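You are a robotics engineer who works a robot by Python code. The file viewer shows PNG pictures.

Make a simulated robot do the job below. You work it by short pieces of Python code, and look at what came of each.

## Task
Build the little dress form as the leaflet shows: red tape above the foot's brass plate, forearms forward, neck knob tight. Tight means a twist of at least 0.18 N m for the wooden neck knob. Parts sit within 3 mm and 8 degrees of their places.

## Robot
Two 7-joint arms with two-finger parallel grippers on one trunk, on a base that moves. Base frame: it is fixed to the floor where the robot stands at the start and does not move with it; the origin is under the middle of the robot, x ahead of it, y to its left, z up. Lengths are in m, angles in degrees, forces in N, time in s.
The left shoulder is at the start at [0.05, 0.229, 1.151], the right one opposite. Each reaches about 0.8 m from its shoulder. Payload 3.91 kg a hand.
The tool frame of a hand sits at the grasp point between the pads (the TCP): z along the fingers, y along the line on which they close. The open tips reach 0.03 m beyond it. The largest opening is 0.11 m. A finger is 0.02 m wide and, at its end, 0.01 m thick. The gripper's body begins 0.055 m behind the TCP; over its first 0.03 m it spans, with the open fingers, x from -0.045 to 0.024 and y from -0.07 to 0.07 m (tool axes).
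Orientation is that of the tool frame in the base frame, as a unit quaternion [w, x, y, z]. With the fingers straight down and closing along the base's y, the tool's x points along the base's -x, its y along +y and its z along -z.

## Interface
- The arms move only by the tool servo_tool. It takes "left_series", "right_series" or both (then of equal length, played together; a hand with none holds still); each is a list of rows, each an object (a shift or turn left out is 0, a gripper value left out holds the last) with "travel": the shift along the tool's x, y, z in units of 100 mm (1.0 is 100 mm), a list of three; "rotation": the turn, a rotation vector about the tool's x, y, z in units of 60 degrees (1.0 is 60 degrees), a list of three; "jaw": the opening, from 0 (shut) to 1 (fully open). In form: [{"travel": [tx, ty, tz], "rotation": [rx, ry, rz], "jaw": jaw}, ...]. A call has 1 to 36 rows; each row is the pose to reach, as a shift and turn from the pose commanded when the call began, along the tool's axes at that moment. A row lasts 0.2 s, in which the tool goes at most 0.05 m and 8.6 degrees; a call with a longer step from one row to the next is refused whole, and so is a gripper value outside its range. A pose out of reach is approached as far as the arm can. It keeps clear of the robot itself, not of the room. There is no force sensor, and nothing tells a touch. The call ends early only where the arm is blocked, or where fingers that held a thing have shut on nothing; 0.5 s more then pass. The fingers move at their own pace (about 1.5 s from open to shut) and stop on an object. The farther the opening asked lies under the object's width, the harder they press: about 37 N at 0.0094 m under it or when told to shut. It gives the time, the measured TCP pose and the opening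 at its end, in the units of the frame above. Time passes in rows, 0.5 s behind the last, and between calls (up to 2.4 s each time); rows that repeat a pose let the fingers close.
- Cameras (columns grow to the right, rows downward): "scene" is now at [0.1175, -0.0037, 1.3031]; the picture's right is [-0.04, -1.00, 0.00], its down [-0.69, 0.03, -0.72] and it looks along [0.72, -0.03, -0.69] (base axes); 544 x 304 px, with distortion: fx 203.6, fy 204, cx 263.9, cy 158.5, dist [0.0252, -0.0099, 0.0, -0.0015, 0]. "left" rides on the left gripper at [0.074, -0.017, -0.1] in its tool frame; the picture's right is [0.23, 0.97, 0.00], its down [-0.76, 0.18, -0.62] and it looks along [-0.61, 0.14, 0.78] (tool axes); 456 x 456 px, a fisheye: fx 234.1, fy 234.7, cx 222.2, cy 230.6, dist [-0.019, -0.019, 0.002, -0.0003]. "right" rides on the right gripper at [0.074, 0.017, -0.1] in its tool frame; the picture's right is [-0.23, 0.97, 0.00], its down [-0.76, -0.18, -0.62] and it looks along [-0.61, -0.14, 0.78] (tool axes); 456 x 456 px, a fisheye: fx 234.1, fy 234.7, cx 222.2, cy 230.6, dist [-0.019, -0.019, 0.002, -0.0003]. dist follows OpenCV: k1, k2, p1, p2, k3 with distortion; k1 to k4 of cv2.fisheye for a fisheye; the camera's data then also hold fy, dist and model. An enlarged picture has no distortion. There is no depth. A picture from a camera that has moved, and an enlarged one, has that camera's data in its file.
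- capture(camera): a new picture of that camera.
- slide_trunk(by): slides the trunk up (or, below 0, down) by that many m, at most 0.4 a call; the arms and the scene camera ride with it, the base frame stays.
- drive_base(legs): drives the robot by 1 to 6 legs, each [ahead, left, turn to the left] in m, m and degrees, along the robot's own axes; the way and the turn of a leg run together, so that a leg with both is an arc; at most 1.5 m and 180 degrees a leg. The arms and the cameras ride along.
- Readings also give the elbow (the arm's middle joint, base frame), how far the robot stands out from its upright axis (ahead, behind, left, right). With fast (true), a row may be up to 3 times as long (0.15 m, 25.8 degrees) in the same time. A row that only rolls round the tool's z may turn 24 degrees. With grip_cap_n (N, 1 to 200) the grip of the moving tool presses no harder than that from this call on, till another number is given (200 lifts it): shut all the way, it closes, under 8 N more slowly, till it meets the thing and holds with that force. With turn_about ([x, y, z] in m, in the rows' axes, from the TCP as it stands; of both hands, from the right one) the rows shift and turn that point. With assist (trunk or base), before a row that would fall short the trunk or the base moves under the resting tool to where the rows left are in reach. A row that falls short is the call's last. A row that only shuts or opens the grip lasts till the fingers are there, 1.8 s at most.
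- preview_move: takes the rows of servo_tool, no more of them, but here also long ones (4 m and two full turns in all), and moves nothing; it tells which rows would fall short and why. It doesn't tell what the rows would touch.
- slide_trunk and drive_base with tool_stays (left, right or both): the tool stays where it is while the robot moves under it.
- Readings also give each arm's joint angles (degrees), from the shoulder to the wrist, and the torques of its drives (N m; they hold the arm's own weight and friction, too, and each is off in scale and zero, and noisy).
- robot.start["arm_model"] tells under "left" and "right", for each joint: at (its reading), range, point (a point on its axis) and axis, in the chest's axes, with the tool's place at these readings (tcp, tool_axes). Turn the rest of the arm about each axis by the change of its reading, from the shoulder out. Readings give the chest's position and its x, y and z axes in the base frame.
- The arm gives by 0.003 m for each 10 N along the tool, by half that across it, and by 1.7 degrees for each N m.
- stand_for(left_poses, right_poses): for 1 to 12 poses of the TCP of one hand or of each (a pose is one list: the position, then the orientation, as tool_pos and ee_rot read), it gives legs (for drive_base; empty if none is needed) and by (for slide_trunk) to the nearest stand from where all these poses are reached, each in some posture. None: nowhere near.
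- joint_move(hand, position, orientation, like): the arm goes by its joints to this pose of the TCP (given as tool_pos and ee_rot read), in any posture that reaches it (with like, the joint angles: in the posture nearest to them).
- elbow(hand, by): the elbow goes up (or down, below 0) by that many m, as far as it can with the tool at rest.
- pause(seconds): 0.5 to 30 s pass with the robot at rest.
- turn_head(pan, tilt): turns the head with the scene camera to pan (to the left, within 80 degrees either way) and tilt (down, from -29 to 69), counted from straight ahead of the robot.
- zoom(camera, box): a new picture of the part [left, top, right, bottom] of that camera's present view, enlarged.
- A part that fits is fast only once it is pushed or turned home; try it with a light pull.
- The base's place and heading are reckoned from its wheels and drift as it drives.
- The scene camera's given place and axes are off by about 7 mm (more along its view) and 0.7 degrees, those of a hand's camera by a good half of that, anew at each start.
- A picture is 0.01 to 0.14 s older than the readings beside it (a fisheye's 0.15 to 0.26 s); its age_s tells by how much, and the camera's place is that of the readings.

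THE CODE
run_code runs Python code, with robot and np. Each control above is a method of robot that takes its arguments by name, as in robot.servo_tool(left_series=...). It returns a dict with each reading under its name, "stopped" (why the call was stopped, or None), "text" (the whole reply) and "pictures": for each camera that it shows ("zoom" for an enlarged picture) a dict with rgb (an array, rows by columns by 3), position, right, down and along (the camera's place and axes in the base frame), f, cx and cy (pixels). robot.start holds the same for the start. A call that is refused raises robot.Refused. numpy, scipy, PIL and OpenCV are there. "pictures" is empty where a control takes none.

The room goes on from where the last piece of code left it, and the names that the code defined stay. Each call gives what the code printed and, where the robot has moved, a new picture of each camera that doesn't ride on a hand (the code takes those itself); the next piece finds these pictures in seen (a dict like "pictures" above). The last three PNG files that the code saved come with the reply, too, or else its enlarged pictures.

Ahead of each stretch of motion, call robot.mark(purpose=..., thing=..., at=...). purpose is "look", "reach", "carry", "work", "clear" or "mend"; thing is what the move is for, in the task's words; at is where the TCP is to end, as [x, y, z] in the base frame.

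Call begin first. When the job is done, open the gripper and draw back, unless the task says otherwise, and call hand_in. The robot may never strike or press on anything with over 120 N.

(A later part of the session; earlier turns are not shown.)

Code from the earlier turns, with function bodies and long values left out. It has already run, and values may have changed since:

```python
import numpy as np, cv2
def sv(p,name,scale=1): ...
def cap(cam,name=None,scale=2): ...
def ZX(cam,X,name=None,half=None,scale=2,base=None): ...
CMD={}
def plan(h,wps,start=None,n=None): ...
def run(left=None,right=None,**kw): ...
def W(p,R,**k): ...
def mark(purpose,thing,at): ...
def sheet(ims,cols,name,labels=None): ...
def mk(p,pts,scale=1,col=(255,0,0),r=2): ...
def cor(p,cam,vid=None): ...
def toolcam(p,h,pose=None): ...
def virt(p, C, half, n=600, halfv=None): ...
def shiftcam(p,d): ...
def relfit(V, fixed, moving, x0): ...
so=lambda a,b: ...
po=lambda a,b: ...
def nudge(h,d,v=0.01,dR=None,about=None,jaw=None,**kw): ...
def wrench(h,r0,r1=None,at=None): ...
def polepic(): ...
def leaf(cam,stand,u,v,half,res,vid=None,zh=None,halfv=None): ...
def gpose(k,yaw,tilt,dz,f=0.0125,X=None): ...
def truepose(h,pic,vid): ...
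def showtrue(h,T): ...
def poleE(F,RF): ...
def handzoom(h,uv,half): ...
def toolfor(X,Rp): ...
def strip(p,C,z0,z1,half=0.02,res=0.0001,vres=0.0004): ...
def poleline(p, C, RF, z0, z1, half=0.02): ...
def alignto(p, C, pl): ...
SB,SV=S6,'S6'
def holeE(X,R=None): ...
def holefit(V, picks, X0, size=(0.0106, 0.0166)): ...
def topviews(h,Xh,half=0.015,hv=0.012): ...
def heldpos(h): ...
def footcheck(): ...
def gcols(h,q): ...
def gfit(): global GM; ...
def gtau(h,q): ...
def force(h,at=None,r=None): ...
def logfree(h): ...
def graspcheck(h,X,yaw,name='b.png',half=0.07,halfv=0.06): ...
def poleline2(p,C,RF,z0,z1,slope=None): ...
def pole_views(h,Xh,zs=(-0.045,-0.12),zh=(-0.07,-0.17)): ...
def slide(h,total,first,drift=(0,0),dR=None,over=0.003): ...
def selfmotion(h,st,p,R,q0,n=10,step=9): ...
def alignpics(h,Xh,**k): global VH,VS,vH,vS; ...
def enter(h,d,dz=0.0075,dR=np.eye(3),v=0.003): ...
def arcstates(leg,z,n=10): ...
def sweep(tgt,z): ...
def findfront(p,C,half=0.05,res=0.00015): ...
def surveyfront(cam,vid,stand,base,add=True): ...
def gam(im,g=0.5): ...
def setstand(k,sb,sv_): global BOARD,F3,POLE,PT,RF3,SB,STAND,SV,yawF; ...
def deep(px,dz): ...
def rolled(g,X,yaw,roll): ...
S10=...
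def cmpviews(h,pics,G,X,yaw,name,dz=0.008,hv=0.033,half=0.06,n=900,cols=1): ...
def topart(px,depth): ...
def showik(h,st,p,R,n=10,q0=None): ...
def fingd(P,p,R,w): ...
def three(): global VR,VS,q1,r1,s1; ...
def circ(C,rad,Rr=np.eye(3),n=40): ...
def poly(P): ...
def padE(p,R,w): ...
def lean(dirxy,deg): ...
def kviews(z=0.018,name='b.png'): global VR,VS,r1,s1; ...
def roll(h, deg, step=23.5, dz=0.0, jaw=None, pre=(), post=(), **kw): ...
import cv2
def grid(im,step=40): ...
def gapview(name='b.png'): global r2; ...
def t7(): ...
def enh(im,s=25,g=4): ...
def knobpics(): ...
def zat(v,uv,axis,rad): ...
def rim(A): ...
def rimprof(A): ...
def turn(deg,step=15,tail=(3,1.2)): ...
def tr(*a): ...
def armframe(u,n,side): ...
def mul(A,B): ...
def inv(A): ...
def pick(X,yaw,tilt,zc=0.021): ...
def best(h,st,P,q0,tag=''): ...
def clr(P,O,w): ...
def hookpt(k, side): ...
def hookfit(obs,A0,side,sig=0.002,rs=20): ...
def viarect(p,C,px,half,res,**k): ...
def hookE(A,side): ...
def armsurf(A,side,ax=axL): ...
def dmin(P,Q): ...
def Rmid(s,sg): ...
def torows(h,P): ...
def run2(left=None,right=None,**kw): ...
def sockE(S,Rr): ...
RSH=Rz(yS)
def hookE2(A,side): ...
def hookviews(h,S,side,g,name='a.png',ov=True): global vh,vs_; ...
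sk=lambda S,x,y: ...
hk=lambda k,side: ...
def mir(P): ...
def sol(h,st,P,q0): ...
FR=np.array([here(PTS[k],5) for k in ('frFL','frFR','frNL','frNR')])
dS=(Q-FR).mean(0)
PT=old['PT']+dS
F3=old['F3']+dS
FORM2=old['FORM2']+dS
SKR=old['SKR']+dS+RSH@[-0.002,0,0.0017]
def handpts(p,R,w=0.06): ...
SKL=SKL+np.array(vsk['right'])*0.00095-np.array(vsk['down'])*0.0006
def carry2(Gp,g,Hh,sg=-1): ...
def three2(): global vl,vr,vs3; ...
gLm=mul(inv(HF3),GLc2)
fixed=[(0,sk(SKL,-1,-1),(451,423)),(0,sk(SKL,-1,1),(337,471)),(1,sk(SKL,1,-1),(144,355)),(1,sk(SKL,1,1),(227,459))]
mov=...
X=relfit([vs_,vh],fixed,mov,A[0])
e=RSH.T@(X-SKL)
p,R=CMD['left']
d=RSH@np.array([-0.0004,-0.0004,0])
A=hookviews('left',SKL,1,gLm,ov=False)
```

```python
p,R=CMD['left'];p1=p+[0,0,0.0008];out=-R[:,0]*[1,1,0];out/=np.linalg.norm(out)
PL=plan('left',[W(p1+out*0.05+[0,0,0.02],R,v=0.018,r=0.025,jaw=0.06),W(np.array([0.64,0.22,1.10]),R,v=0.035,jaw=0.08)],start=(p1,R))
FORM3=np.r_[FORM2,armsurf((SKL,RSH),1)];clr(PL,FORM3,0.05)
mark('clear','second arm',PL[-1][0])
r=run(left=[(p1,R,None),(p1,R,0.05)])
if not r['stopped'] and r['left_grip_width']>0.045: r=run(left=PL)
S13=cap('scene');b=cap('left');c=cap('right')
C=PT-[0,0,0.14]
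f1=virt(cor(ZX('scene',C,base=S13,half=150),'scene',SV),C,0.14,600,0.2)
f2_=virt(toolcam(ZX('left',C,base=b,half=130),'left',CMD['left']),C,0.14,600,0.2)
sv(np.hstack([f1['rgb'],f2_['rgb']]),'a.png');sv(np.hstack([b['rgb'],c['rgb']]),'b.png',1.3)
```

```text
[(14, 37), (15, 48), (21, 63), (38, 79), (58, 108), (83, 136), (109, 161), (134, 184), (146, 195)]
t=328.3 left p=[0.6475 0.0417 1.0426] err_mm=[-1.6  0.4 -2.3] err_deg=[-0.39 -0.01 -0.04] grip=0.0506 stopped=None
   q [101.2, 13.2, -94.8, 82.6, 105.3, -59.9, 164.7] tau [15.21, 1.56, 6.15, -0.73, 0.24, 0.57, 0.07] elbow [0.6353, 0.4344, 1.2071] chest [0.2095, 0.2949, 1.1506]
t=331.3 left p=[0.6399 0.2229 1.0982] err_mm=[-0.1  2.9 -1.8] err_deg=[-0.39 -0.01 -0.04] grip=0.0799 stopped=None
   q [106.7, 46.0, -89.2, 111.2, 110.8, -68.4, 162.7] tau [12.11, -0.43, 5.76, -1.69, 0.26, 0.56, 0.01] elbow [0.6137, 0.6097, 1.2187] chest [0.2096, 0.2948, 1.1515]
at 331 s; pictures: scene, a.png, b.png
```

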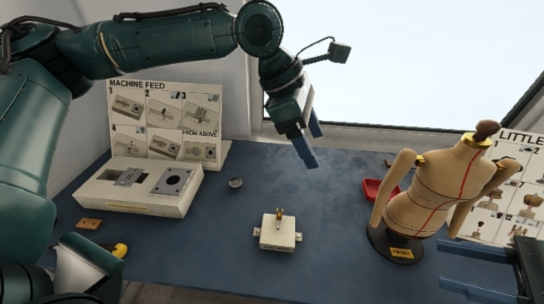

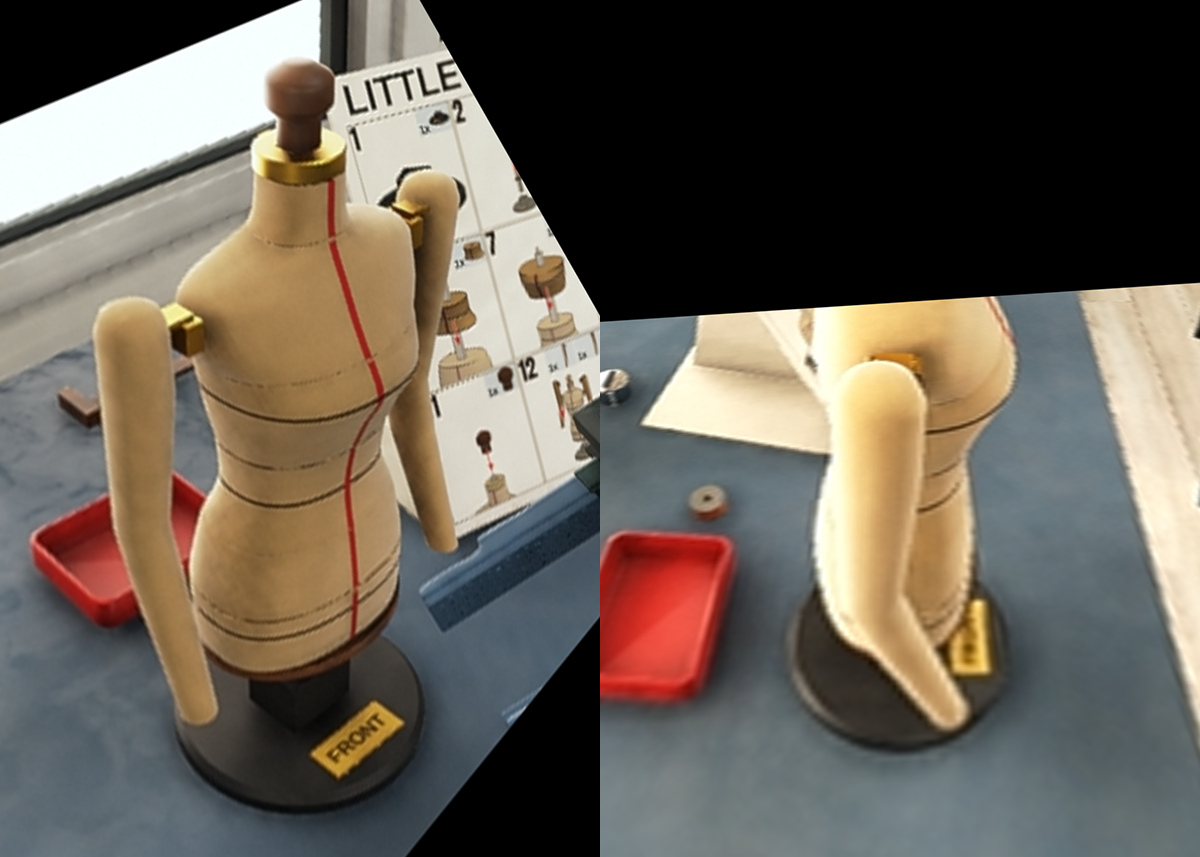

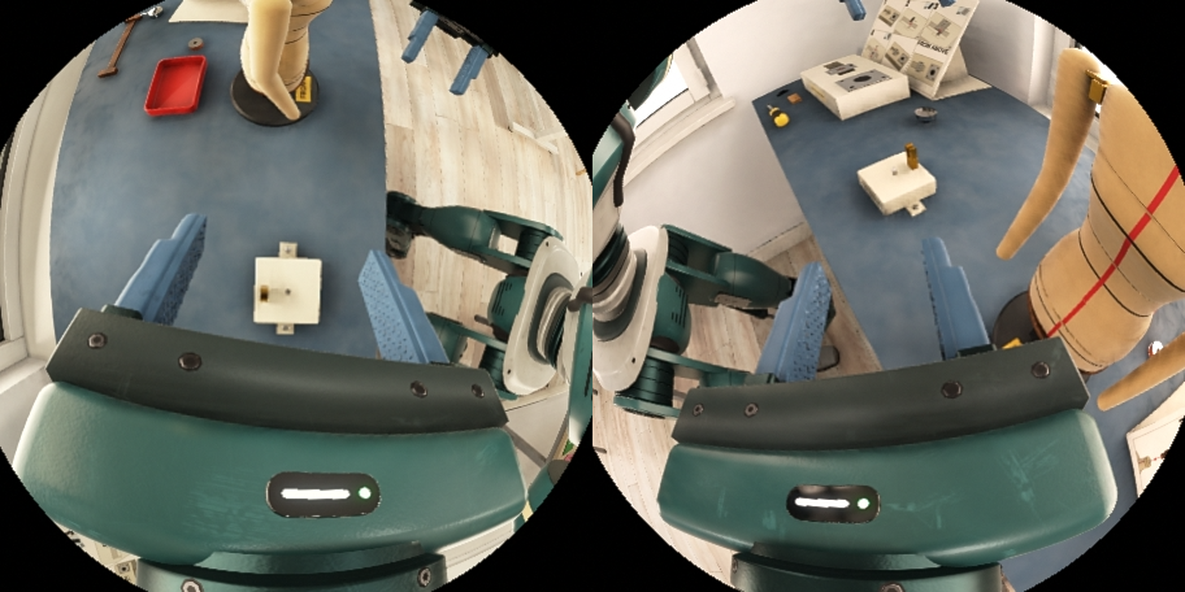

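```python
def cu(X,half,zh=32): return virt(cor(ZX('scene',X,base=S13,half=zh),'scene',SV),X,half,400)['rgb']
rl=virt(toolcam(ZX('right',SKL,base=c,half=38),'right',CMD['right']),SKL,0.022,400)['rgb']
lf=cor(S10,'scene',SV)
ims=[cu(SKL,0.02),cu(SKR,0.02),rl,cu(PT+[0,0,0.008],0.035,55),cu(F3-[0,0,0.01],0.07,60),cv2.resize(S10['rgb'][205:275,370:510],(400,200),interpolation=cv2.INTER_CUBIC).repeat(1,0)]
ims[-1]=np.vstack([ims[-1],np.zeros((200,400,3),np.uint8)])
sheet(ims,3,'a.png')
fs=cor(ZX('scene',F3-[0.04,0,0.03],base=S13,half=45),'scene',SV);sv(mk(fs,FR+dS,2),'b.png')
print('hand clearance',dmin(handpts(*CMD['left'],.08),FORM3),dmin(handpts(*CMD['right'],.05),FORM3))
```

```text
hand clearance 0.14734044151561154 0.07643122048174543
at 331 s; pictures: a.png, b.png
```

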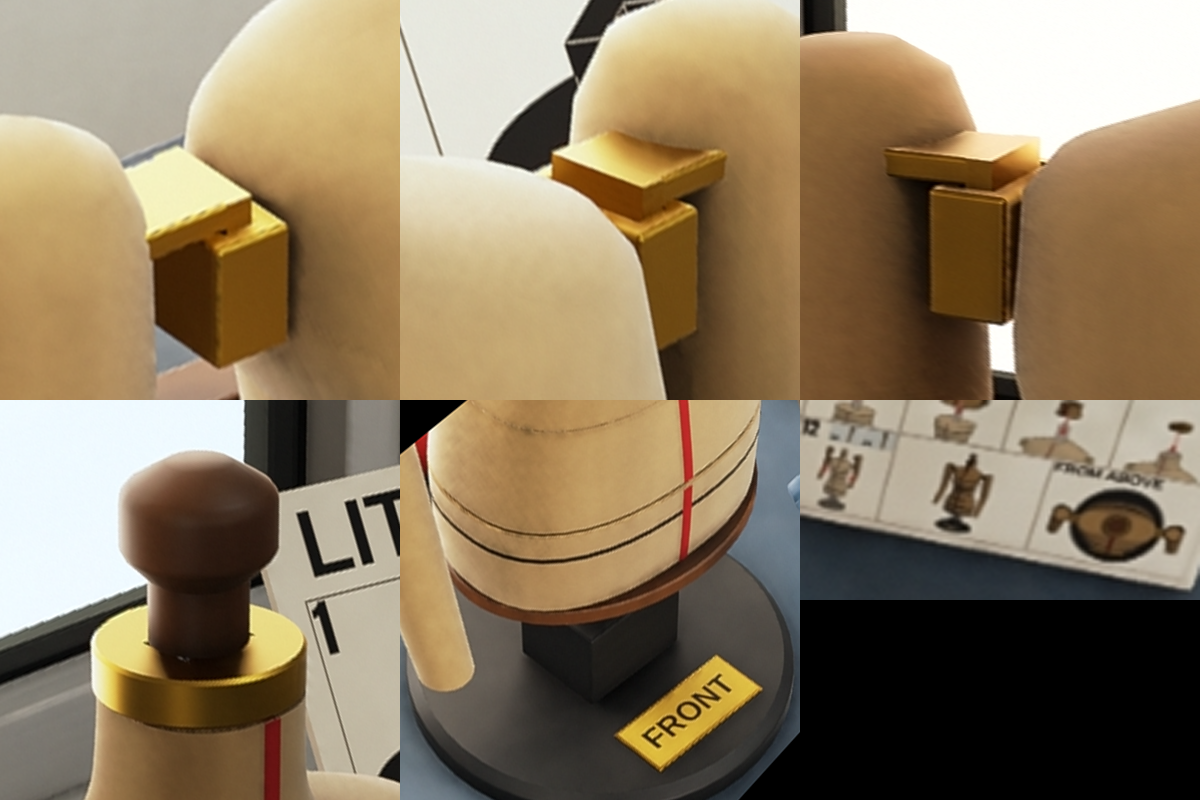

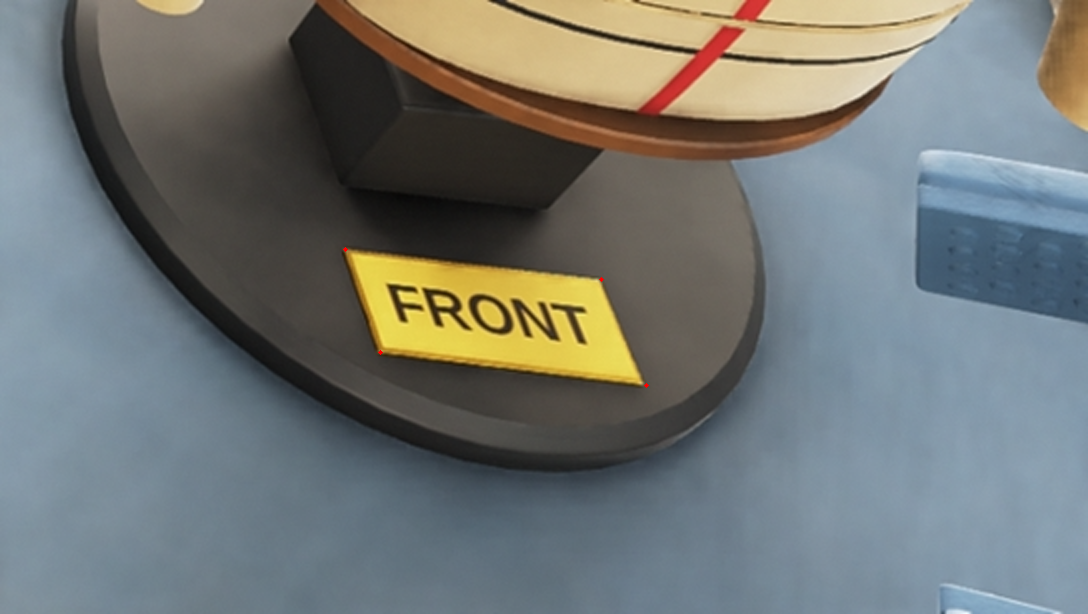

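Request:
hand_in()

```text
Handed in.
```

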